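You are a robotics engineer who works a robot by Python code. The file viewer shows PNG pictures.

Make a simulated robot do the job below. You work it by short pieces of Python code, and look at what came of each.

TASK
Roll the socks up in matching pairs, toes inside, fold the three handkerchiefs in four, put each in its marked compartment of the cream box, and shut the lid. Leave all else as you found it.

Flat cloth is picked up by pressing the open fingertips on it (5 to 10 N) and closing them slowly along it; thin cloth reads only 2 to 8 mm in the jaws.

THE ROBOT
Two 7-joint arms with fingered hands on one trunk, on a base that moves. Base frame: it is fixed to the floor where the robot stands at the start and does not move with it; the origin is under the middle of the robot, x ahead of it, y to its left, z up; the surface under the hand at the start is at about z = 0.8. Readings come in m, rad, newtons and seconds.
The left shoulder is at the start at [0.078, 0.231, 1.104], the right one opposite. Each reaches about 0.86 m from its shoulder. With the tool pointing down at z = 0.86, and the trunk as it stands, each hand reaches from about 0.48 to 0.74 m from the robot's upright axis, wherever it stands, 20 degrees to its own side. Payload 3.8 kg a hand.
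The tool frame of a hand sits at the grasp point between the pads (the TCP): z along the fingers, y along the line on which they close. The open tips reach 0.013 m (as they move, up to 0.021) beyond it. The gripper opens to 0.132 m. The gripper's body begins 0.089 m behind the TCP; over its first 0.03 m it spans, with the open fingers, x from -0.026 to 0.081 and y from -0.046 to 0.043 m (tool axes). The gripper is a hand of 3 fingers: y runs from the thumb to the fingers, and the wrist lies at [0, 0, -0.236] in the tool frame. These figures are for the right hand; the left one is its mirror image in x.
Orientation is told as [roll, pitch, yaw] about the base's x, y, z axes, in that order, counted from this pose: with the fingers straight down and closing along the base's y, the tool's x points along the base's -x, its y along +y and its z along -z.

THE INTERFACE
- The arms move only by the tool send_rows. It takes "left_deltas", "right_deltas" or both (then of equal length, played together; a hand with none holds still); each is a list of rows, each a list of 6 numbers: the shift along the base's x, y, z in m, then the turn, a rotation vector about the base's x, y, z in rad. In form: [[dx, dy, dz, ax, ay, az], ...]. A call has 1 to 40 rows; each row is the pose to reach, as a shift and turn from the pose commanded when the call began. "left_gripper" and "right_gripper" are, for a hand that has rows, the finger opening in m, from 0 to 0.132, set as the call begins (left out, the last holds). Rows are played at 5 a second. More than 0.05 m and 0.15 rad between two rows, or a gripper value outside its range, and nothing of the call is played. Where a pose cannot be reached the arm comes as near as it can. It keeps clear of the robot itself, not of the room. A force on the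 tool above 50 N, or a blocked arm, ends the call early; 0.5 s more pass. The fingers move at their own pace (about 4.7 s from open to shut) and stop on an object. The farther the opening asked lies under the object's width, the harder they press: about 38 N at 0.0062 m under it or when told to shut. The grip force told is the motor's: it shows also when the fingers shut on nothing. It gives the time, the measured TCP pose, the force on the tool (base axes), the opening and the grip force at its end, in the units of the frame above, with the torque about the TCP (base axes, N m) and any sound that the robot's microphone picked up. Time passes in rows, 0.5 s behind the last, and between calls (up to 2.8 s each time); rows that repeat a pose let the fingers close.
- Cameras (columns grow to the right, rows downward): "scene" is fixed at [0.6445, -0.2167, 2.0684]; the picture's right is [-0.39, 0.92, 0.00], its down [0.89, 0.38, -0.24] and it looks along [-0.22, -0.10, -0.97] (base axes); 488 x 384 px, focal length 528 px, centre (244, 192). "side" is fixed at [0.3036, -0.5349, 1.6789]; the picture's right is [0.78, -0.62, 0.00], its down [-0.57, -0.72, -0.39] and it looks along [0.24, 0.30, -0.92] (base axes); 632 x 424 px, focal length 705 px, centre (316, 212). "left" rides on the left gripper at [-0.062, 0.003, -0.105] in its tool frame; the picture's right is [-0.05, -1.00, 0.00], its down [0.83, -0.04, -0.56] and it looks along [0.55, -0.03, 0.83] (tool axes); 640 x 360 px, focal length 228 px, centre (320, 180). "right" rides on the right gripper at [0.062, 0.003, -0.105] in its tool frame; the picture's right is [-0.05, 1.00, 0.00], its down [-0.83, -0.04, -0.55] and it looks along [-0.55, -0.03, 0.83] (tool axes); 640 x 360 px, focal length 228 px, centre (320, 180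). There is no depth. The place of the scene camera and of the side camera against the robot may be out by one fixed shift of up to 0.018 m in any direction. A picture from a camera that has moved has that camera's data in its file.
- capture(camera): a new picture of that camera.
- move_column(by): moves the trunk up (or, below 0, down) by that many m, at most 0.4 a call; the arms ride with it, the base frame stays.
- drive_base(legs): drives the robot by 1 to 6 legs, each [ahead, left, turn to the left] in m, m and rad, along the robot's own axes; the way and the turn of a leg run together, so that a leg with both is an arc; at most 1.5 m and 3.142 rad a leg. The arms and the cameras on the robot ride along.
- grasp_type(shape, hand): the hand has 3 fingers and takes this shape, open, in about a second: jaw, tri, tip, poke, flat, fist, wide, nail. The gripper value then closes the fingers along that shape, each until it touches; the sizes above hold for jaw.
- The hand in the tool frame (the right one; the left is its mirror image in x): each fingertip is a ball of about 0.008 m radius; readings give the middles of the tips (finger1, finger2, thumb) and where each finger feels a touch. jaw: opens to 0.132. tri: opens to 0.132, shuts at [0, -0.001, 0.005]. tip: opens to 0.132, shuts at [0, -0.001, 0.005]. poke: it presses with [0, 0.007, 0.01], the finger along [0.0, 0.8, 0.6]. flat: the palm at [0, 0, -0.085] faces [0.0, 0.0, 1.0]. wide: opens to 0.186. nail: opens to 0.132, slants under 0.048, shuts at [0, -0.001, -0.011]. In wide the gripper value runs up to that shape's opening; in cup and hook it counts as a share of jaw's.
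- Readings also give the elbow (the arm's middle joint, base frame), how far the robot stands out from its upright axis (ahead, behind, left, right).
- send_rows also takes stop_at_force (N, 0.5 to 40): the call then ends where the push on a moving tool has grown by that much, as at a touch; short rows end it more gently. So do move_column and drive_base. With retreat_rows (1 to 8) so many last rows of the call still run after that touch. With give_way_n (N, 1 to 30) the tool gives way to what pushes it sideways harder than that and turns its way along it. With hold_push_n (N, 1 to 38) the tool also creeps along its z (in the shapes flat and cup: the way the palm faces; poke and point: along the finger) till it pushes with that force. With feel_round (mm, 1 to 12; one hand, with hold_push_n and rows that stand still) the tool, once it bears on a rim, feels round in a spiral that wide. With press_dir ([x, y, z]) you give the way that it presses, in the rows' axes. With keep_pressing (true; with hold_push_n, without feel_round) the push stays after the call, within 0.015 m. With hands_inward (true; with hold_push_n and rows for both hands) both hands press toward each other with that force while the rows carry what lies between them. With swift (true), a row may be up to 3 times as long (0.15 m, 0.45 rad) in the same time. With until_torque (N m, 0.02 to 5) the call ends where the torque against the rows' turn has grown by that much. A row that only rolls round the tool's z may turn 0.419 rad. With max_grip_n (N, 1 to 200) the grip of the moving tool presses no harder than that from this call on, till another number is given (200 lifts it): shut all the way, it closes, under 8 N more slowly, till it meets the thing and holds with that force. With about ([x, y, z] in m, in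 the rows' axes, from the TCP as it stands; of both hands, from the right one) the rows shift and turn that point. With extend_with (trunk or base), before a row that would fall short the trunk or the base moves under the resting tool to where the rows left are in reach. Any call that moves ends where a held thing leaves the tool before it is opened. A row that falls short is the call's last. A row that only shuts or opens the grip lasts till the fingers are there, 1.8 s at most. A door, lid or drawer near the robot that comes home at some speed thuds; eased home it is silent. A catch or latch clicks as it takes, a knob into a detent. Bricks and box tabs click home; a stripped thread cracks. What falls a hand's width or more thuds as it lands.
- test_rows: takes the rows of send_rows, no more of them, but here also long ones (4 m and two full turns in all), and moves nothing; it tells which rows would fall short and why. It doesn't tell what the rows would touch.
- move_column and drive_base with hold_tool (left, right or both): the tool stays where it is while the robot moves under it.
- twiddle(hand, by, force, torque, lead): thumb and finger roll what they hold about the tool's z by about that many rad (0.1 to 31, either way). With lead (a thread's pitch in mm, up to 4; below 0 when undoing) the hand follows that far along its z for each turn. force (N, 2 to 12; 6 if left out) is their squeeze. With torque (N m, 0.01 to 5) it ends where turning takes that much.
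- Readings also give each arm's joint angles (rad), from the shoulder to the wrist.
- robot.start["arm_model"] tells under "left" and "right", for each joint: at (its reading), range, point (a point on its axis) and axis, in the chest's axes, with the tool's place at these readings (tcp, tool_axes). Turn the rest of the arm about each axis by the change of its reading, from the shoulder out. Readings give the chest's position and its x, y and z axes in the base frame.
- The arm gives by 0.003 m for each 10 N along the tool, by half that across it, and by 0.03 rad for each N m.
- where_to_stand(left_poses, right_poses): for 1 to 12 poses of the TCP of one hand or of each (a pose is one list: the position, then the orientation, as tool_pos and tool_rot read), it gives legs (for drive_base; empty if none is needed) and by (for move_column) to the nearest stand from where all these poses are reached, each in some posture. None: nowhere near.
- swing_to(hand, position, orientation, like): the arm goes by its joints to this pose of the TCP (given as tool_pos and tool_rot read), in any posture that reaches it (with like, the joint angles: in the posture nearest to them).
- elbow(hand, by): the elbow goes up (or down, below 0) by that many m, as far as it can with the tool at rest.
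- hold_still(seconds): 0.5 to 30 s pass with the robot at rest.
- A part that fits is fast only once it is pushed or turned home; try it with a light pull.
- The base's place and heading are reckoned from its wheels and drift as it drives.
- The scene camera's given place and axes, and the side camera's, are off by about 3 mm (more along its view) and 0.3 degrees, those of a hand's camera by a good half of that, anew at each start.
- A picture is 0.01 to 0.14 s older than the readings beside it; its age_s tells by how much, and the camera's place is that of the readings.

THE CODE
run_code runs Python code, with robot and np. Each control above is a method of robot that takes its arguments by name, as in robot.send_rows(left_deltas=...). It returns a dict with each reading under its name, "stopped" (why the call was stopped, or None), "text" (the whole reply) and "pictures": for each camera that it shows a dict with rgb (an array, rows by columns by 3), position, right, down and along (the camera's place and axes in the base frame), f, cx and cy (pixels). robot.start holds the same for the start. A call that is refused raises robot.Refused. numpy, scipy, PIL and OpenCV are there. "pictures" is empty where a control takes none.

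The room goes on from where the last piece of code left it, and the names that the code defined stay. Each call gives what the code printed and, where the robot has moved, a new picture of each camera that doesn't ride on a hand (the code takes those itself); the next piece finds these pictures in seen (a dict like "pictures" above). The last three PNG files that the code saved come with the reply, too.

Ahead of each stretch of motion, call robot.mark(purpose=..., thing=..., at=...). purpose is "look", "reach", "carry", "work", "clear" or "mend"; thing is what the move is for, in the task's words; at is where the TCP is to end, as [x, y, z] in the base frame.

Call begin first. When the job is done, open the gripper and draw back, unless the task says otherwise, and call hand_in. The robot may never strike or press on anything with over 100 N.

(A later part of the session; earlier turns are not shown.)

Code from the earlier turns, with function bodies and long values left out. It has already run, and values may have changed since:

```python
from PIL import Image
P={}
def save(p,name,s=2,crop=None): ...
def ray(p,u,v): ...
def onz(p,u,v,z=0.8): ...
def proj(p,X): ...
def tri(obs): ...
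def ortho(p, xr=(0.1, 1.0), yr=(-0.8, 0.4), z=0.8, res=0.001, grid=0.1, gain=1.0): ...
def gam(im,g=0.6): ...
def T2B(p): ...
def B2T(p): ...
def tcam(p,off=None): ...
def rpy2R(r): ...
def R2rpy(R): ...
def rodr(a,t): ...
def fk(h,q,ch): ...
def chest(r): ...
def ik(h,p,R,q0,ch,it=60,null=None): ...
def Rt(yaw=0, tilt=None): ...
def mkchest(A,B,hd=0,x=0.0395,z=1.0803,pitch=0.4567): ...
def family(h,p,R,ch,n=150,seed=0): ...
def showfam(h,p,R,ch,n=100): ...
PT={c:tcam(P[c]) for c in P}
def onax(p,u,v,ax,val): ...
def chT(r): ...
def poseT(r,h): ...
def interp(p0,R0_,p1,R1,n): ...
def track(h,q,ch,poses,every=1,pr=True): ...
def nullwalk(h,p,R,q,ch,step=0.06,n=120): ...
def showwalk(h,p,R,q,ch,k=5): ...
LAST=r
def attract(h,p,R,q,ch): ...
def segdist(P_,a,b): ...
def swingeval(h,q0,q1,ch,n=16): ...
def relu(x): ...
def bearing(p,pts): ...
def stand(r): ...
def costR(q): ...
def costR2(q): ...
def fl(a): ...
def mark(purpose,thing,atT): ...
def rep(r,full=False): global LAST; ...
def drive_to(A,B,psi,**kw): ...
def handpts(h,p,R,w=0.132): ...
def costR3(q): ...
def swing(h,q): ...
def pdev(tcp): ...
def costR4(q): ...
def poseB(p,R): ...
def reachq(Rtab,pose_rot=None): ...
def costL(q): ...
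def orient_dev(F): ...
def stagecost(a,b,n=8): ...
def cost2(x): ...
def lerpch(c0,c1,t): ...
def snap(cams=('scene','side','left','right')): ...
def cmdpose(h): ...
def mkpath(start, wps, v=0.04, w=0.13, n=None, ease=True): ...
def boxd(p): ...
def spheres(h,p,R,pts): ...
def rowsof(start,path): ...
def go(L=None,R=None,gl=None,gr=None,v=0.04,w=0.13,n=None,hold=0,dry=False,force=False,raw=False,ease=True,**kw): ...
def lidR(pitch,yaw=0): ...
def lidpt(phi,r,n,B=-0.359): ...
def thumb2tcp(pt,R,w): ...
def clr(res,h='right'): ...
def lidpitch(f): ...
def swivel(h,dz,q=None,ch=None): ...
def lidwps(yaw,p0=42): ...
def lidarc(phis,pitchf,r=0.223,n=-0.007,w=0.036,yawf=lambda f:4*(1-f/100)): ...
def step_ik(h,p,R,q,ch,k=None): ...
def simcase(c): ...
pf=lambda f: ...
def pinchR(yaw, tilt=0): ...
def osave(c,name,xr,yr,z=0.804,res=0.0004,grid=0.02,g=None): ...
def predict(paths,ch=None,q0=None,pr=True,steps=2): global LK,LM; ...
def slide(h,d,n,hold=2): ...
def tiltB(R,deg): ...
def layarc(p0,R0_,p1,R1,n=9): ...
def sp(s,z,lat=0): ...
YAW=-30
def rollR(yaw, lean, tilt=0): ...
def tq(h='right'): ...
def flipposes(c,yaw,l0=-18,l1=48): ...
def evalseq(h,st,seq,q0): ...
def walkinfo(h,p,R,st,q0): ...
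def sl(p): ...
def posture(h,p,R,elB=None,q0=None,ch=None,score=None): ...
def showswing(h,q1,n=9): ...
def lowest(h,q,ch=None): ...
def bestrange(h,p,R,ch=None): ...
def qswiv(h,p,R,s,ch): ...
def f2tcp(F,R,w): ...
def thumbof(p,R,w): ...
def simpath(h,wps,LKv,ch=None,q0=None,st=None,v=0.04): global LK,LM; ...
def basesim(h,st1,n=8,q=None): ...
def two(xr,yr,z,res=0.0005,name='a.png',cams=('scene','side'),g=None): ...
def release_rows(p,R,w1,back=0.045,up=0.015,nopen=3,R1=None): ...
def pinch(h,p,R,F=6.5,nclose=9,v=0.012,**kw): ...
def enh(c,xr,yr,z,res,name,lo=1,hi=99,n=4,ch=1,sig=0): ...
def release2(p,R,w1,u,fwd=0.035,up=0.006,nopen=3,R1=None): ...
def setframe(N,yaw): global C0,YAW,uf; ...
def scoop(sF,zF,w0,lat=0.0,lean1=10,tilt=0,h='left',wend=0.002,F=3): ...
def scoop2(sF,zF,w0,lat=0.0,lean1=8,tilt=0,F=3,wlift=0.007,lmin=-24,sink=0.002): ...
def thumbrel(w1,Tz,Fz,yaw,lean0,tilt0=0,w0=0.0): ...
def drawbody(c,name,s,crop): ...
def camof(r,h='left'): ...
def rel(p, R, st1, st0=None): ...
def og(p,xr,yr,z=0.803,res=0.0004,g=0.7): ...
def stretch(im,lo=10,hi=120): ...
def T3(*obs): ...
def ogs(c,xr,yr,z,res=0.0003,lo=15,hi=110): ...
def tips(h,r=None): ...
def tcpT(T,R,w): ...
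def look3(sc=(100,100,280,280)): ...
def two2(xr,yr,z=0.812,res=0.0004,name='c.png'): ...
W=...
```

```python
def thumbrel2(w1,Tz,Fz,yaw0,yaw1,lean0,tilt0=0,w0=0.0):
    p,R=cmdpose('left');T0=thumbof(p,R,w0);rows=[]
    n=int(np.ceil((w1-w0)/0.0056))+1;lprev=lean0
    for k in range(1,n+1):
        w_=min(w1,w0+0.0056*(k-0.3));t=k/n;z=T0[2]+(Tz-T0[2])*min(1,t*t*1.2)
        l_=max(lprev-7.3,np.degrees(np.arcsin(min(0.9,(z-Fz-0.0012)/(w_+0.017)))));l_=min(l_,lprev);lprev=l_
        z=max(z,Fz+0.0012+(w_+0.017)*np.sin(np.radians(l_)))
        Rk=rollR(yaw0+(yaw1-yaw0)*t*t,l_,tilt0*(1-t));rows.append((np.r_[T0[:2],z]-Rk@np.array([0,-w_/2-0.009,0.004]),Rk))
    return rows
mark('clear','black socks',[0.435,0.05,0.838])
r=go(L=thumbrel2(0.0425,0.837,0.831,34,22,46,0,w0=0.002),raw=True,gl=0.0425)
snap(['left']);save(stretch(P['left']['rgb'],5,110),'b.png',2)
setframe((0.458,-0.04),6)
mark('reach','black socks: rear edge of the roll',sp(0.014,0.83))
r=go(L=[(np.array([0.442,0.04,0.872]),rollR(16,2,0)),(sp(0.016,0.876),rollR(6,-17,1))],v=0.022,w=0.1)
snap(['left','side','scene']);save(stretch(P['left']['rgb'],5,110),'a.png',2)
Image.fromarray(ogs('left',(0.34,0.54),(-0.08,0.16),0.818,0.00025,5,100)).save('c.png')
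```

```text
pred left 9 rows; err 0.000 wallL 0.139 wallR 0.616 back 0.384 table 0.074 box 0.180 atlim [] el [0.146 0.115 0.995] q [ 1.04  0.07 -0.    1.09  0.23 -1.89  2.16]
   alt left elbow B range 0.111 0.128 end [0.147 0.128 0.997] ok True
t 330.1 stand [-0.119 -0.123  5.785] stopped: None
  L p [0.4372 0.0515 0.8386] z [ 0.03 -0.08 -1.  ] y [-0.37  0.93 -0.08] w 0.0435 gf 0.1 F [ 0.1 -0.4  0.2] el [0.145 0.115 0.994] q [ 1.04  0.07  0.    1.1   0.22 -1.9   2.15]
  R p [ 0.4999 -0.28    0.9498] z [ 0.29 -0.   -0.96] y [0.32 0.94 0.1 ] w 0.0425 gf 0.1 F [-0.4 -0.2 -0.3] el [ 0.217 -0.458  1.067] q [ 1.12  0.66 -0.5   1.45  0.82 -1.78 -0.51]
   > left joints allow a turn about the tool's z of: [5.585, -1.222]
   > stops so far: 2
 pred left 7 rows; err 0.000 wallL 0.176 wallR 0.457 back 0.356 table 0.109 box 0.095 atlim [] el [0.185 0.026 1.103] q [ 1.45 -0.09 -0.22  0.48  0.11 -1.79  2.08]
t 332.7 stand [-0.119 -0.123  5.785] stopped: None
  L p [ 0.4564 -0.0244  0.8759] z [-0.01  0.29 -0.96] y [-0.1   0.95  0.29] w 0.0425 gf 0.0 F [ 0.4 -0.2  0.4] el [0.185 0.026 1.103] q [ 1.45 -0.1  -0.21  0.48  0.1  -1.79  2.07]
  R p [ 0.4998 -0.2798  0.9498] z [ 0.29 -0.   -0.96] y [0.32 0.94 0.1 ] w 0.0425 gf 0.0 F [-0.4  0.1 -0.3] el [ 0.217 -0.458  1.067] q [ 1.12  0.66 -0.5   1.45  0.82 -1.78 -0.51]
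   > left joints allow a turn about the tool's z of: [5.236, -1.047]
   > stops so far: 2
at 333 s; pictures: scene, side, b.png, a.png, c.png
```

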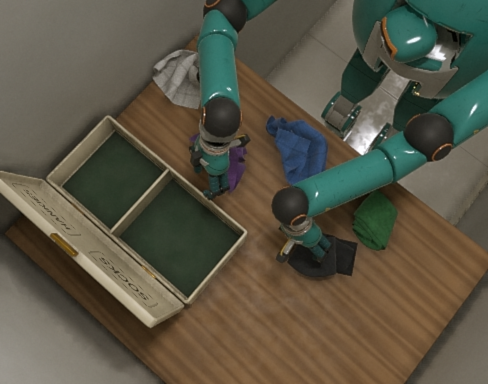

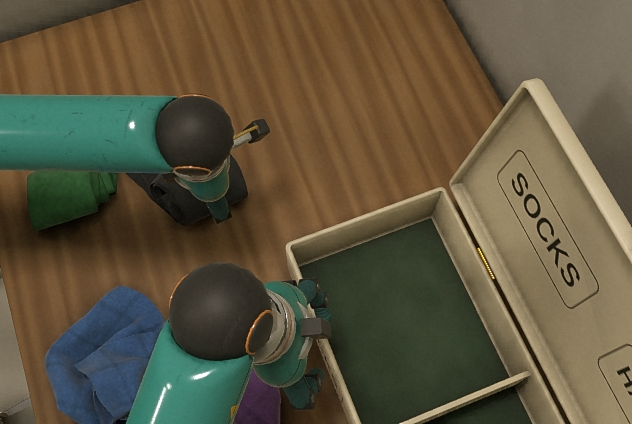

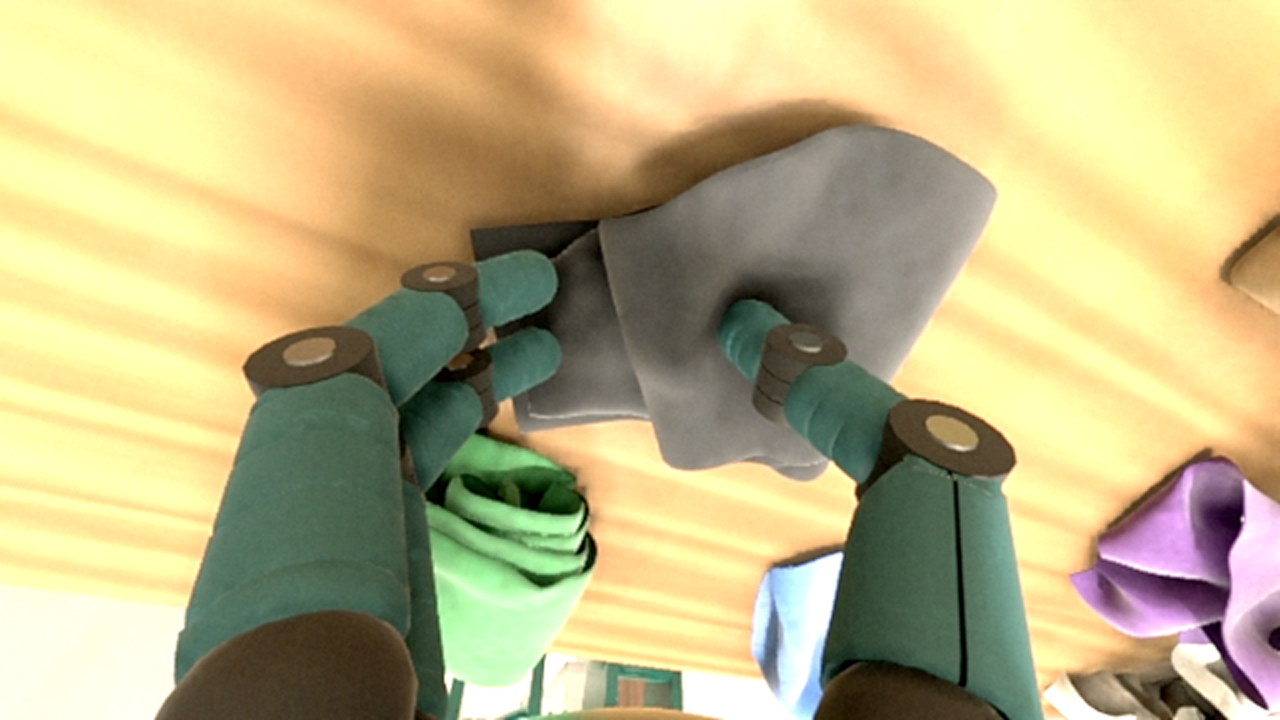

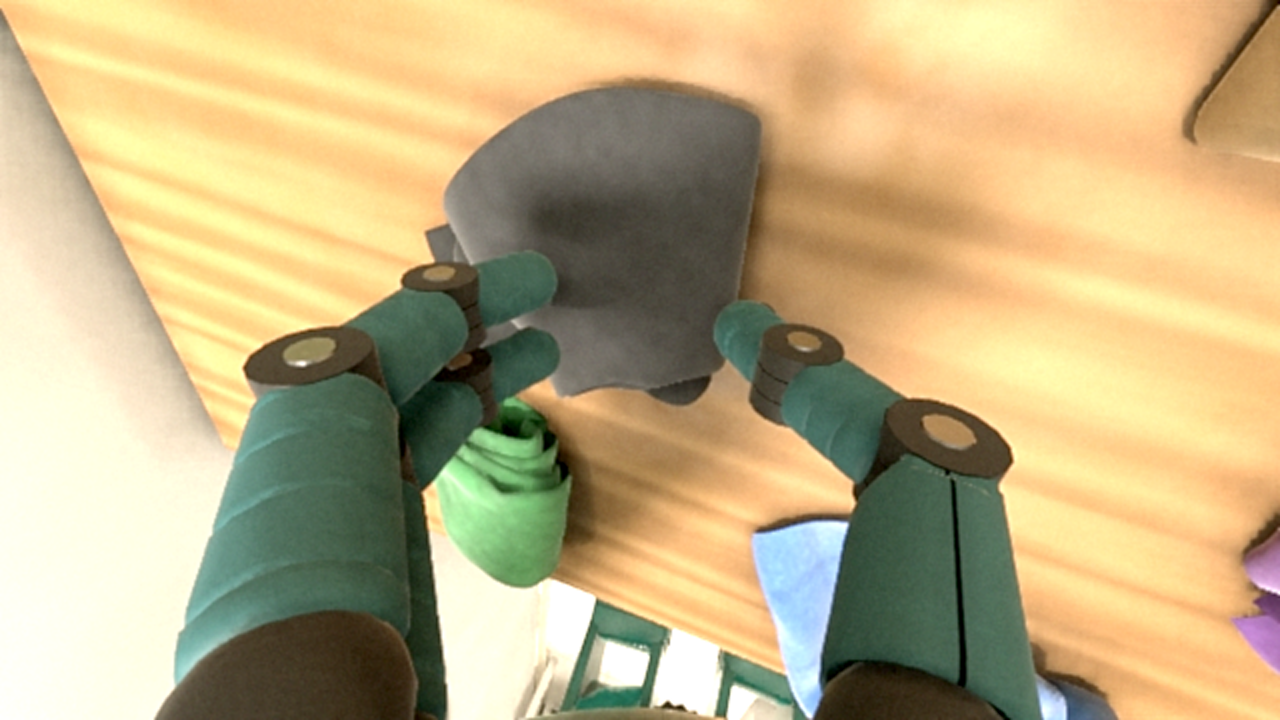

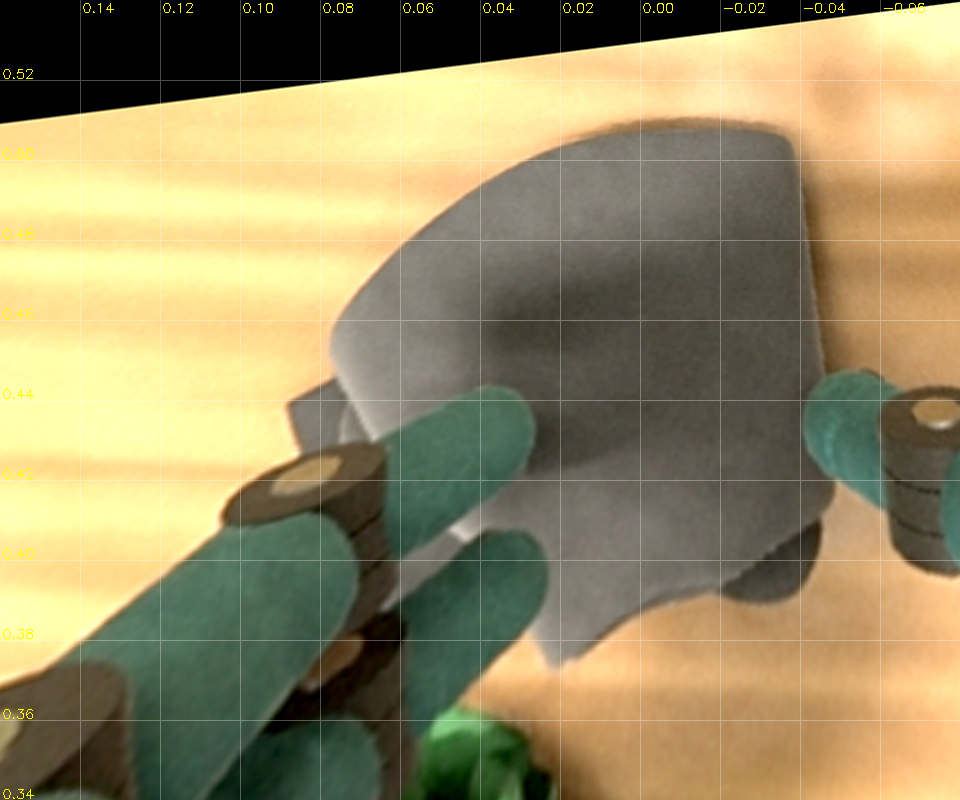

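```python
setframe((0.457,-0.0445),6)
mark('work','black socks: last turn',[0.45,0.012,0.844])
r=scoop2(0.0445,0.830,0.0425,lat=0.0,lmin=-27,tilt=3);print(tips('left'))
look3()
```

```text
lean0 -17.7 thumb [-0.0125 -0.0001]
 pred left 5 rows; err 0.000 wallL 0.229 wallR 0.448 back 0.356 table 0.083 box 0.066 atlim [] el [0.178 0.014 1.094] q [ 1.43 -0.14 -0.24  0.36  0.07 -1.64  2.11]
t 334.2 stand [-0.119 -0.123  5.785] stopped: None
  L p [ 0.4544 -0.0298  0.8271] z [ 0.02  0.31 -0.95] y [-0.1   0.95  0.31] w 0.0425 gf 0.1 F [ 0.7 -0.1  1.5] el [0.177 0.014 1.092] q [ 1.42 -0.14 -0.24  0.38  0.07 -1.65  2.11]
  R p [ 0.4998 -0.2801  0.95  ] z [ 0.29 -0.   -0.96] y [0.32 0.94 0.1 ] w 0.0425 gf 0.0 F [-0.5  0.  -0.2] el [ 0.217 -0.458  1.067] q [ 1.12  0.66 -0.5   1.45  0.82 -1.78 -0.51]
   > left joints allow a turn about the tool's z of: [5.236, -0.873]
   > stops so far: 2
 pred left 2 rows; err 0.000 wallL 0.235 wallR 0.447 back 0.360 table 0.082 box 0.066 atlim [] el [0.178 0.012 1.097] q [ 1.44 -0.14 -0.23  0.34  0.07 -1.63  2.11]
t 335.3 stand [-0.119 -0.123  5.785] stopped: None
  L p [ 0.4544 -0.0294  0.8264] z [ 0.02  0.31 -0.95] y [-0.1   0.95  0.31] w 0.0425 gf 0.1 F [ 0.4 -0.2  1.6] el [0.177 0.014 1.092] q [ 1.42 -0.14 -0.24  0.37  0.07 -1.64  2.11]
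  R p [ 0.4998 -0.28    0.9498] z [ 0.29 -0.   -0.96] y [0.32 0.94 0.1 ] w 0.0425 gf 0.0 F [-0.7  0.2 -0.1] el [ 0.217 -0.458  1.067] q [ 1.11  0.66 -0.5   1.45  0.82 -1.78 -0.51]
   > left_mean force: [0.43, -0.28, 1.54]
   > right_mean force: [-0.55, 0.23, -0.28]
   > left joints allow a turn about the tool's z of: [5.236, -0.873]
   > stops so far: 2
[-0.076  0.024  0.012] []
F0 [ 4.515e-01 -2.000e-04  8.307e-01] thumb [ 0.4575 -0.0568  0.8133]
 pred left 12 rows; err 0.012 wallL 0.194 wallR 0.430 back 0.361 table 0.075 box 0.061 atlim [] el [0.153 0.093 1.007] q [ 1.09  0.02 -0.06  1.    0.29 -1.78  1.97]
 test: ['left hand would fall short: row 4, 5, 6, 7 (row 4: the arm is stretched; short by 0.002 m and 0.052 rad; another posture of the arm reaches the last pose; with extend_with the robot looks for a place from which the rows are in reach)']
NOT SENT
['left_fingertips: [[-0.012, 0.0295, 0.0049], [0.0119, 0.0299, 0.0044], [0.0007, -0.0298, 0.0042]]']
at 336 s; pictures: scene, side, a.png, b.png
```

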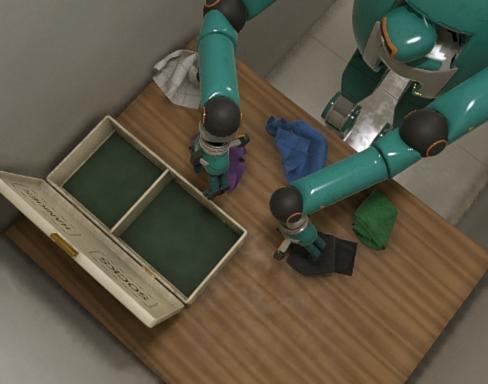

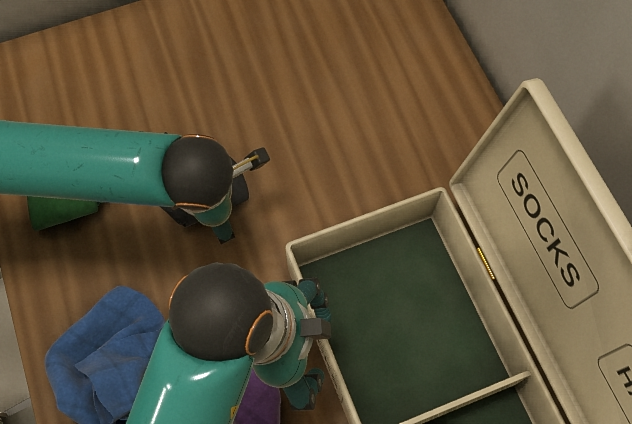

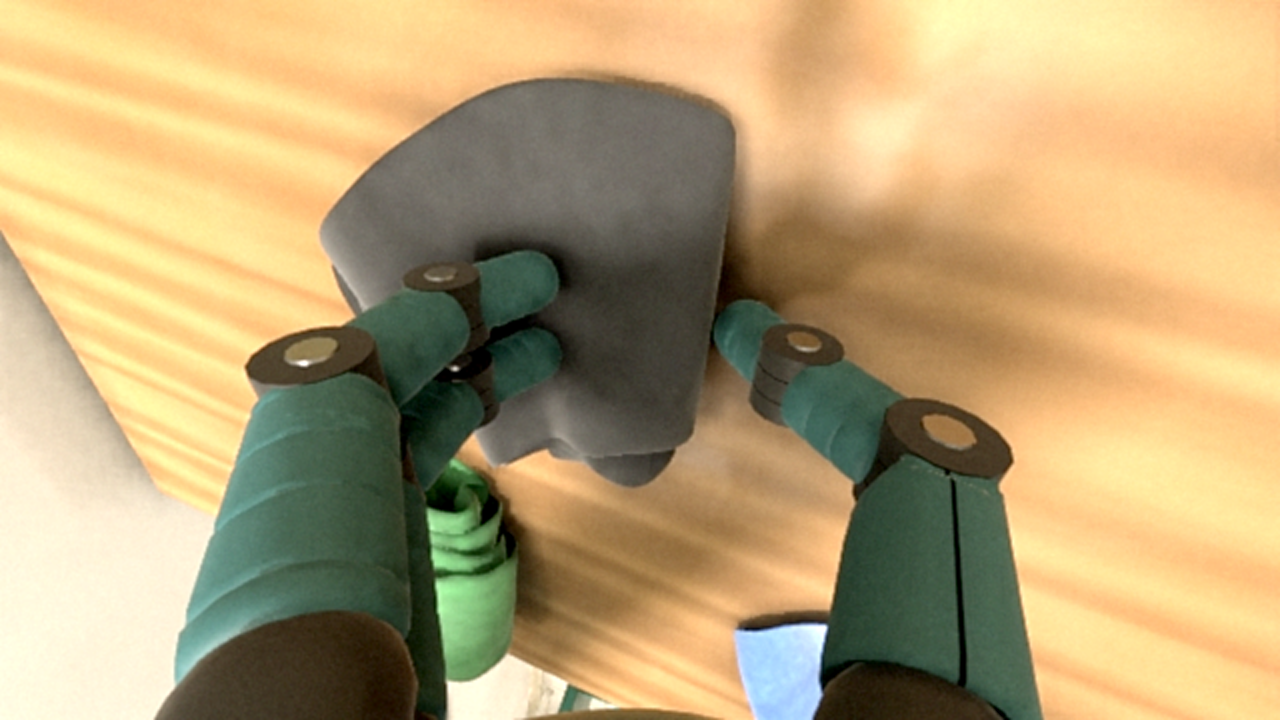

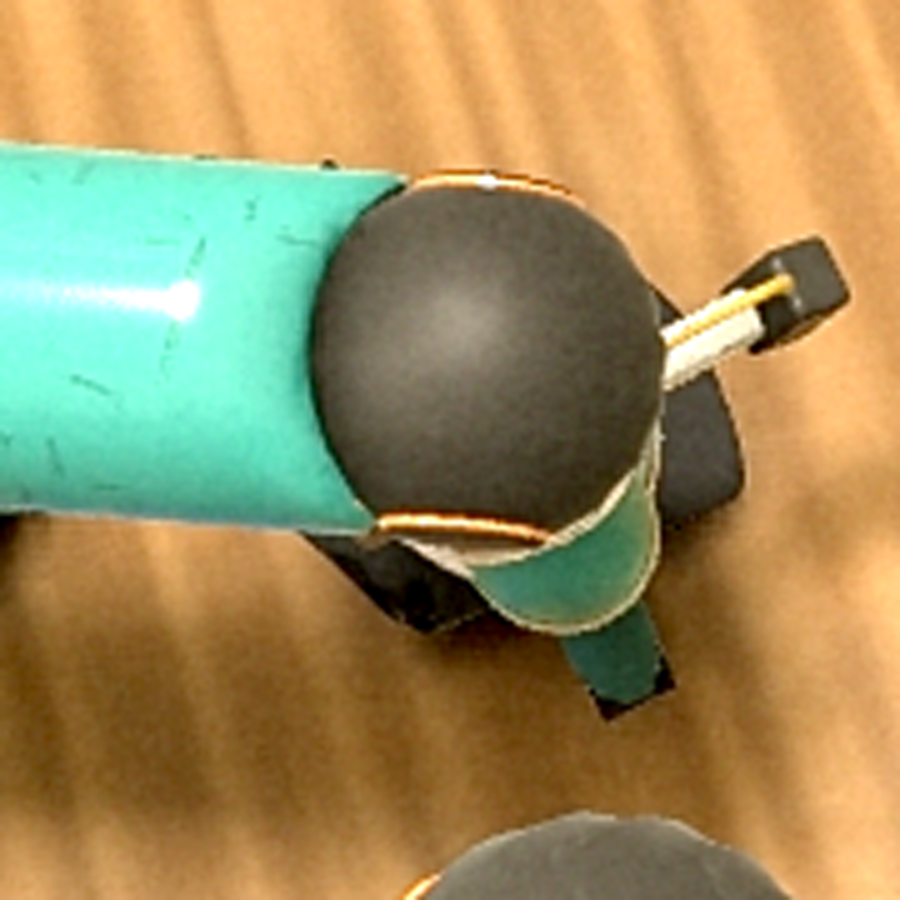

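```python
def scoopclose(w0,tilt0,tilt1,lean1=8,F=3,wlift=0.007,lmin=-24,sink=0.002,dry=False):
    ZTB=0.8131
    ln=lambda z,w:max(lmin,-np.degrees(np.arcsin(min(0.9,(z+0.0012-ZTB)/(w+0.017)))))
    p,R=poseT(LAST,'left');F0=p+R@np.array([0,w0/2+0.008,0.005])
    rows=[];k=0;w_=w0
    while w_>wlift+0.003:
        k+=1;w_=w0-0.0056*(k-0.3);z=F0[2]-min(sink,0.0007*k);l_=ln(z,w_);tl=tilt0+(tilt1-tilt0)*min(1,k/4);R=rollR(YAW,l_,tl);rows.append((f2tcp(np.r_[F0[:2],z],R,w_),R))
    n=int(np.ceil((lean1-l_)/8))
    for t in list(np.arange(1,n+1)/n):
        k+=1;w_=max(0.002,w0-0.0056*(k-0.3));R=rollR(YAW,l_+(lean1-l_)*t,tilt1+(2-tilt1)*t);rows.append((f2tcp(np.r_[F0[:2],z+0.002*t],R,w_),R))
    return go(L=rows,raw=True,gl=0.0,hold_push_n=F,dry=dry)
r=scoopclose(0.0425,3,8,lmin=-26);print(tips('left'))
look3()
```

```text
pred left 12 rows; err 0.000 wallL 0.195 wallR 0.427 back 0.364 table 0.074 box 0.067 atlim [] el [0.155 0.09  1.011] q [ 1.11  0.01 -0.03  0.97  0.28 -1.79  1.96]
t 340.4 stand [-0.119 -0.123  5.785] stopped: None
  L p [ 0.4511 -0.0073  0.8349] z [ 0.05 -0.14 -0.99] y [-0.11  0.98 -0.14] w 0.0003 gf 15.5 F [0.  0.6 2.3] el [0.154 0.089 1.009] q [ 1.1   0.   -0.02  0.97  0.26 -1.79  1.95]
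  R p [ 0.4997 -0.2799  0.9499] z [ 0.29 -0.   -0.96] y [0.32 0.94 0.1 ] w 0.0425 gf 0.1 F [-0.9 -0.2 -0.3] el [ 0.217 -0.458  1.067] q [ 1.11  0.66 -0.5   1.45  0.82 -1.78 -0.51]
   > left joints allow a turn about the tool's z of: [5.236, -1.396]
   > stops so far: 2
['left_fingertips: [[-0.0119, 0.0065, 0.0054], [0.0121, 0.0081, 0.0048], [-0.0001, -0.0141, 0.005]]']
at 341 s; pictures: scene, side, a.png, b.png
```

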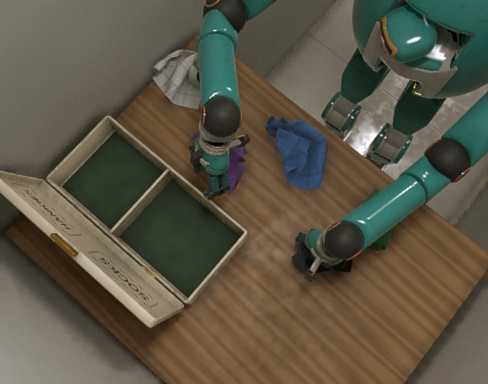

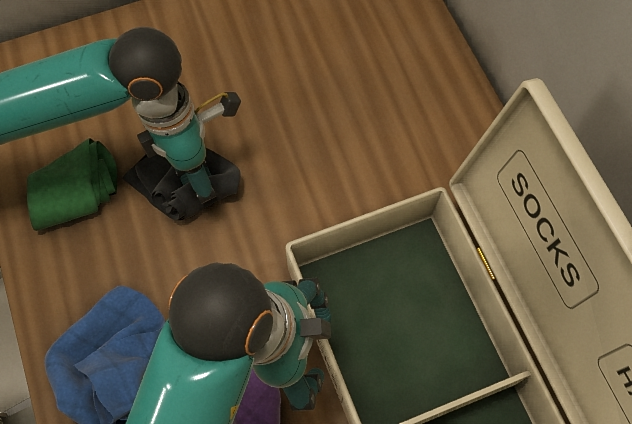

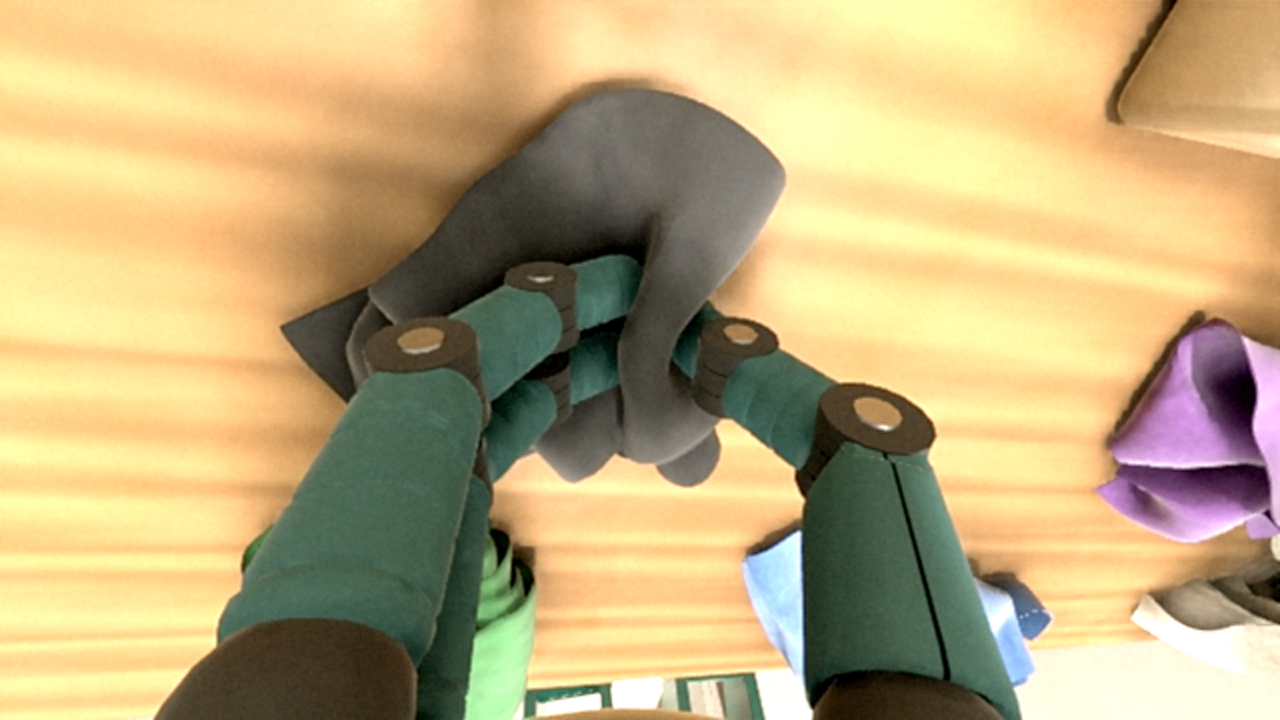

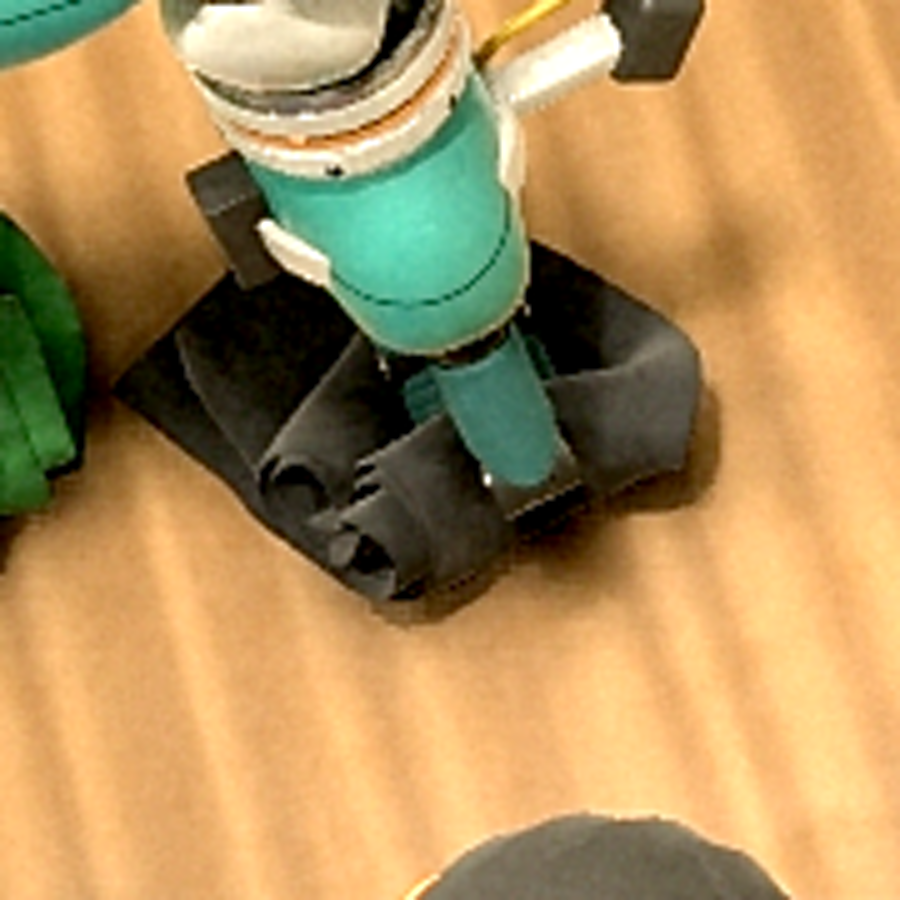

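```python
r=go(L=[(np.array([0.463,-0.024,0.862]),rollR(8,14,2)),(np.array([0.478,-0.052,0.882]),rollR(13,24,3)),(np.array([0.465,-0.014,0.873]),rollR(20,37,2)),(np.array([0.454,0.011,0.845]),rollR(25,45,1))],v=0.017,w=0.09)
look3();two2((0.32,0.54),(-0.12,0.28))
```

```text
pred left 11 rows; err 0.000 wallL 0.144 wallR 0.548 back 0.352 table 0.074 box 0.126 atlim [] el [0.095 0.107 0.939] q [ 0.83 -0.03  0.36  1.3   0.57 -1.64  1.97]
t 343.3 stand [-0.119 -0.123  5.785] stopped: None
  L p [0.4536 0.0116 0.8456] z [ 0.32 -0.63 -0.71] y [-0.3   0.64 -0.71] w 0.0007 gf 15.3 F [-0.9  0.1  0.4] el [0.095 0.105 0.939] q [ 0.83 -0.04  0.37  1.31  0.56 -1.65  1.96]
  R p [ 0.4998 -0.2801  0.9501] z [ 0.29 -0.   -0.96] y [0.32 0.94 0.1 ] w 0.0425 gf 0.0 F [-0.8  0.2 -0.2] el [ 0.217 -0.458  1.067] q [ 1.12  0.66 -0.5   1.45  0.82 -1.78 -0.51]
   > left joints allow a turn about the tool's z of: [5.236, -1.92]
   > stops so far: 2
at 344 s; pictures: scene, side, a.png, b.png, c.png
```

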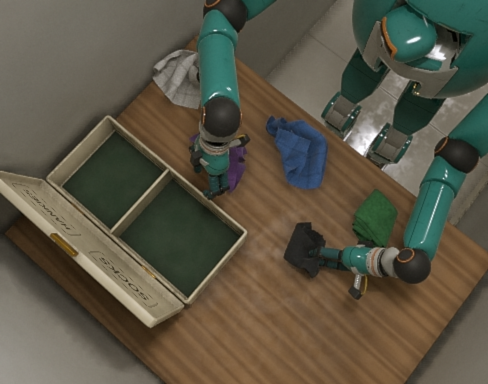

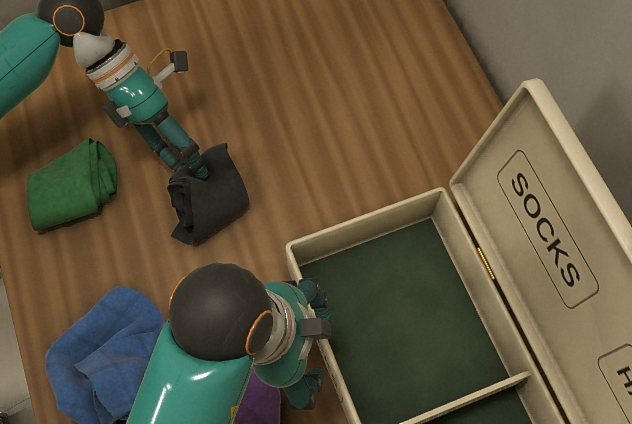

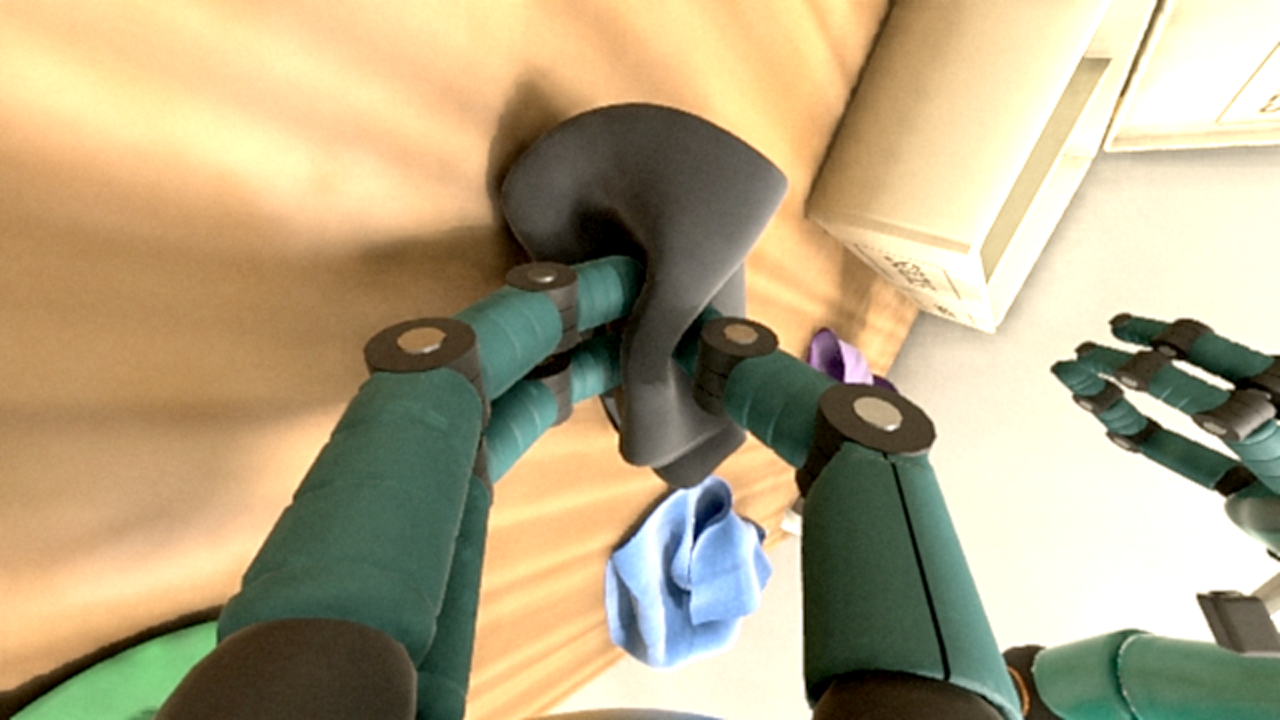

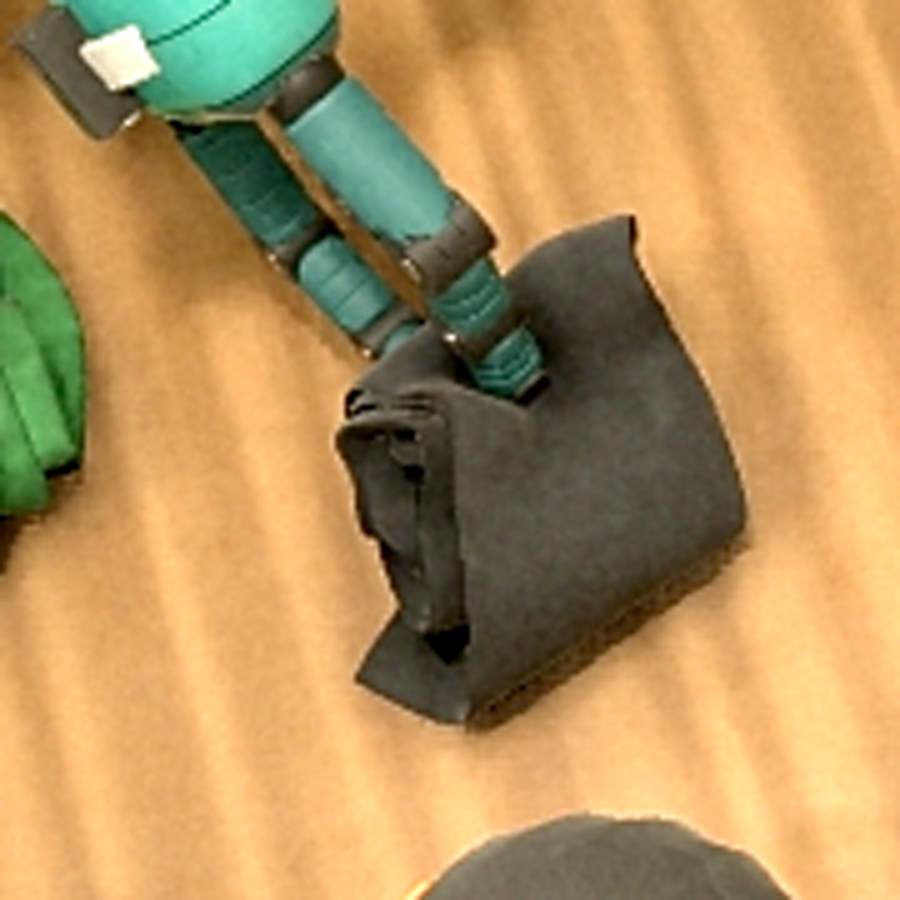

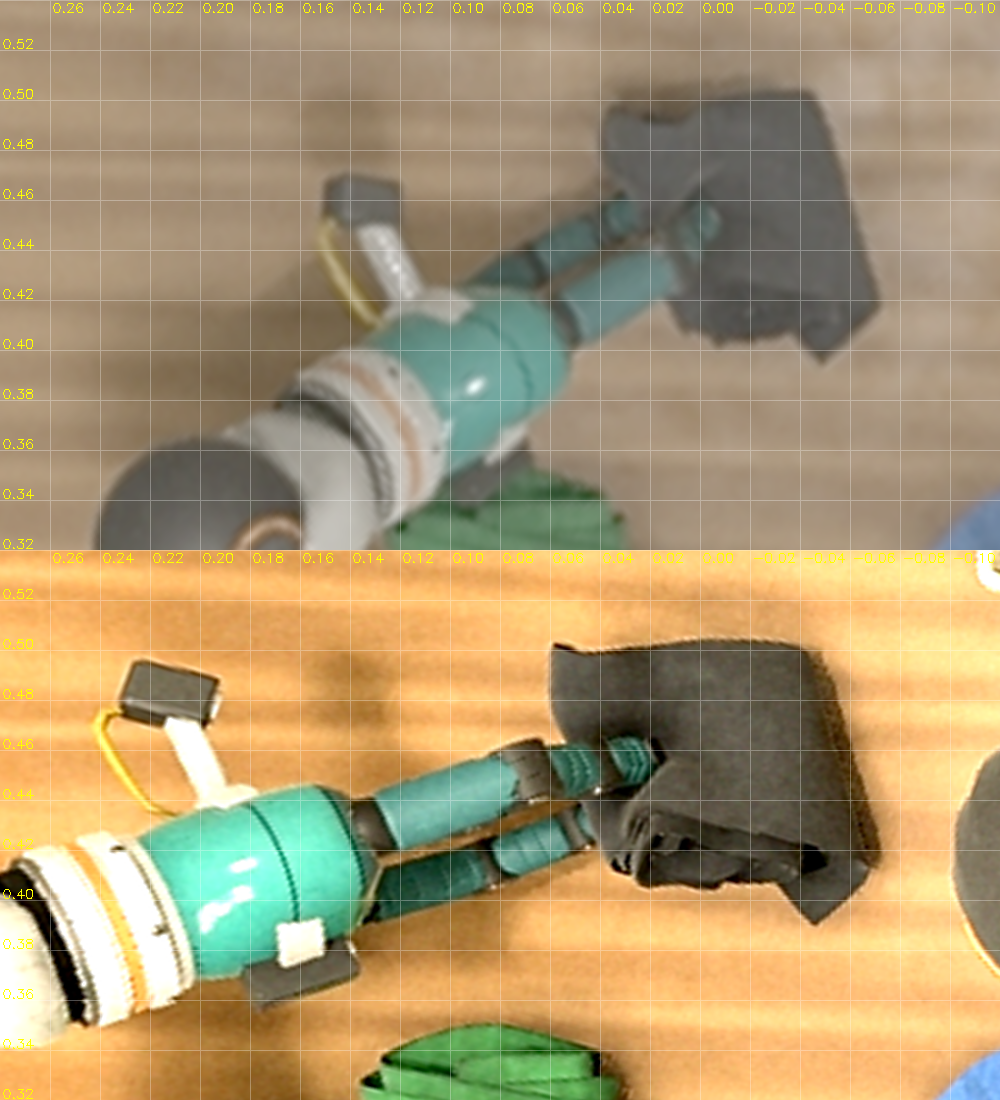

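```python
mark('clear','black sock roll',[0.447,0.032,0.84])
r=go(L=thumbrel2(0.0425,0.8385,0.830,25,20,45,1,w0=0.003),raw=True,gl=0.0425)
look3();two2((0.32,0.54),(-0.12,0.28))
```

```text
pred left 9 rows; err 0.000 wallL 0.143 wallR 0.601 back 0.373 table 0.073 box 0.163 atlim [] el [0.151 0.1   1.003] q [ 1.08  0.03  0.05  1.03  0.2  -1.85  2.11]
t 346.8 stand [-0.119 -0.123  5.785] stopped: None
  L p [0.4475 0.0309 0.8384] z [ 0.04 -0.11 -0.99] y [-0.34  0.93 -0.12] w 0.0439 gf 0.1 F [-0.4 -0.2  0.7] el [0.15  0.1   1.002] q [ 1.08  0.02  0.05  1.03  0.19 -1.85  2.1 ]
  R p [ 0.4998 -0.28    0.9498] z [ 0.29 -0.   -0.96] y [0.32 0.94 0.1 ] w 0.0425 gf 0.1 F [-0.9  0.2 -0.2] el [ 0.217 -0.458  1.067] q [ 1.11  0.66 -0.5   1.45  0.82 -1.78 -0.51]
   > left joints allow a turn about the tool's z of: [5.411, -1.222]
   > stops so far: 2
at 347 s; pictures: scene, side, a.png, b.png, c.png
```

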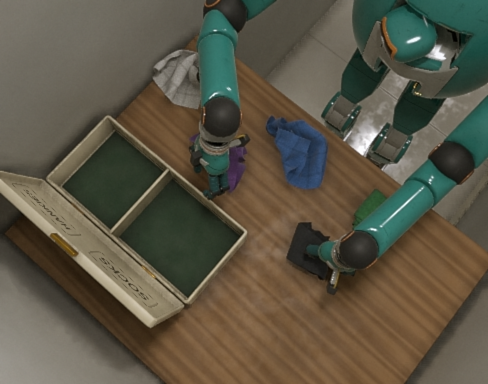

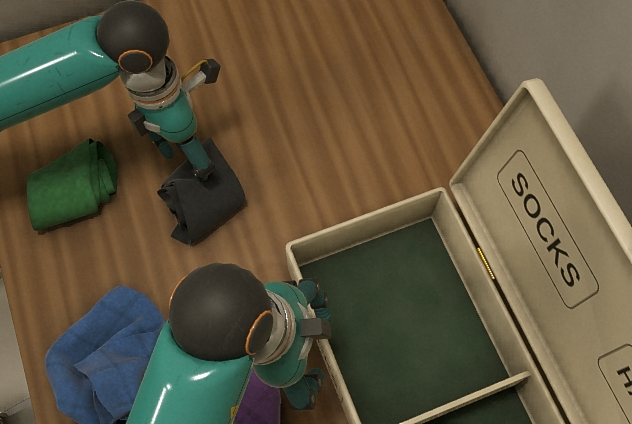

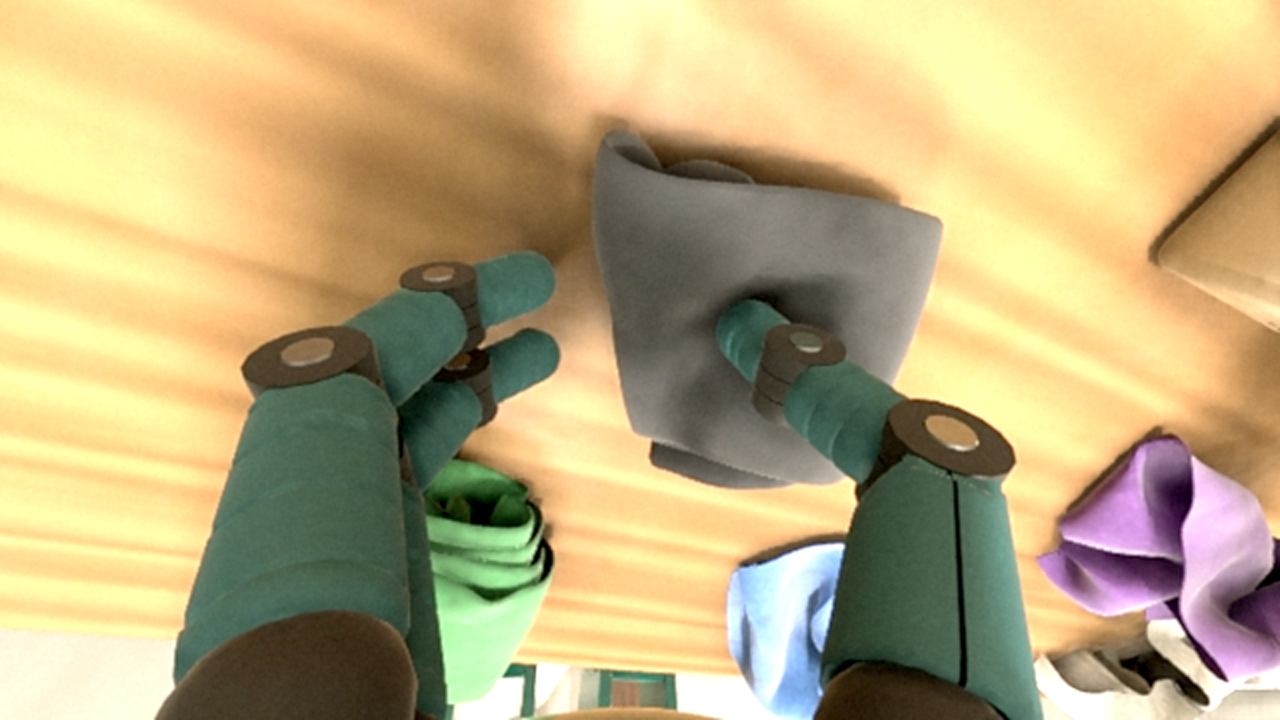

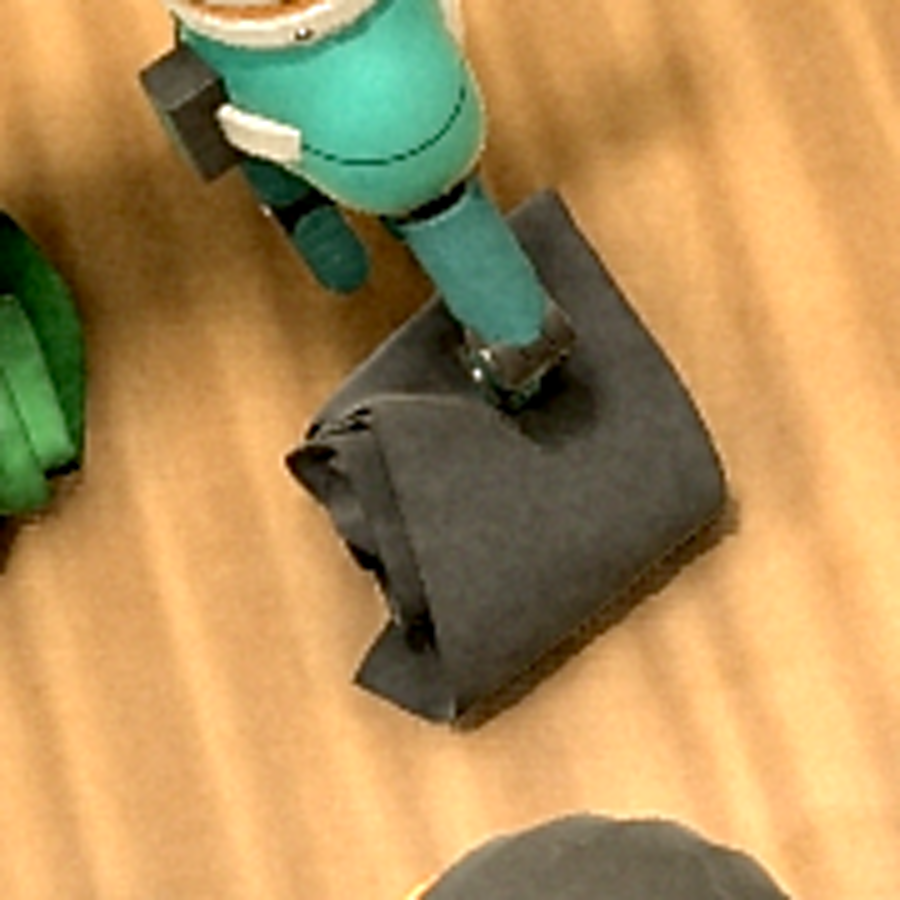

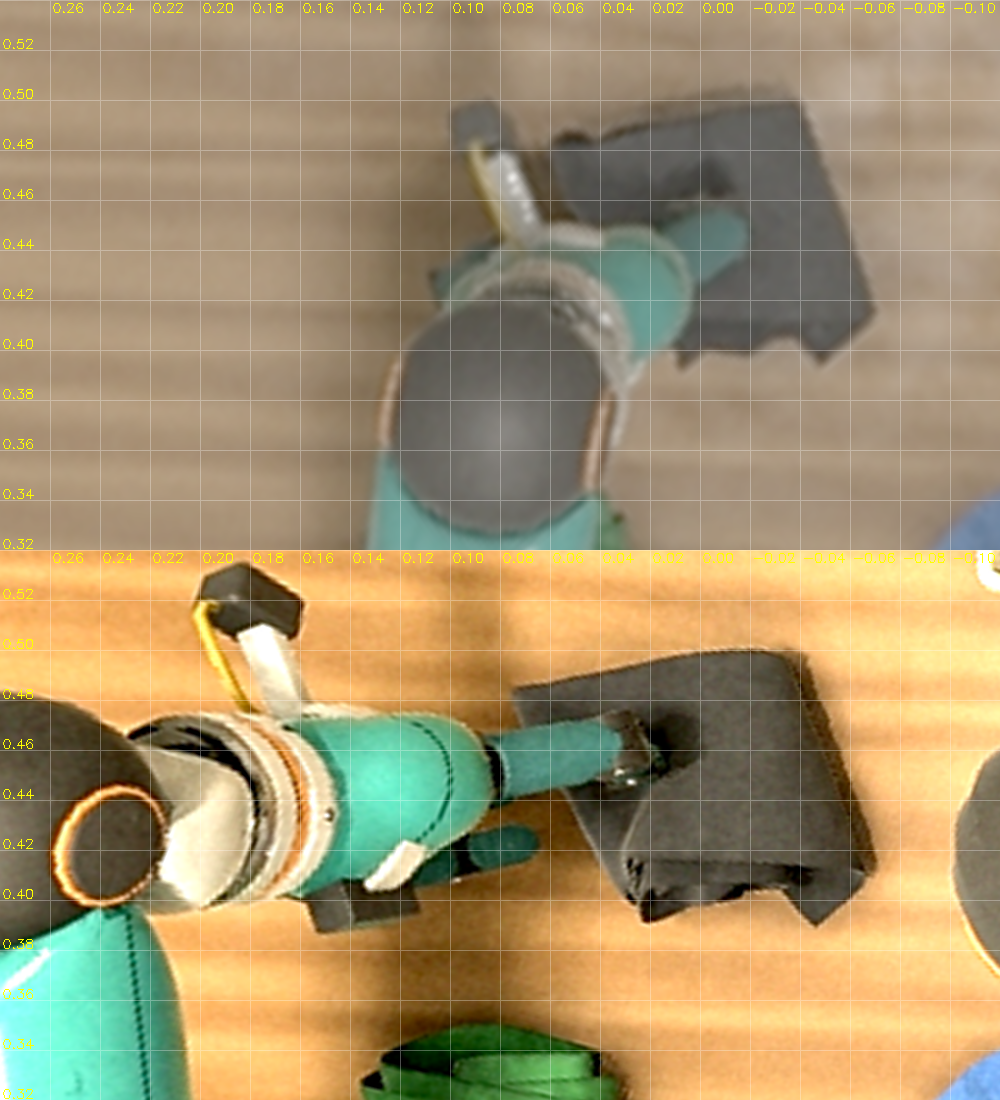

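```python
S0={c:tcam(robot.start['pictures'][c]) for c in ('scene','side')}
Image.fromarray(og(S0['scene'],(0.15,0.52),(-0.63,-0.03),0.815,0.0005,0.8)).save('a.png')
Image.fromarray(og(PT['side'],(0.17,0.40),(-0.3,-0.03),0.815,0.0003,0.8)).save('b.png')
save(gam(P['left']['rgb'],0.8),'c.png',4,(340,190,640,360))
```

```text
at 347 s; pictures: a.png, b.png, c.png
```

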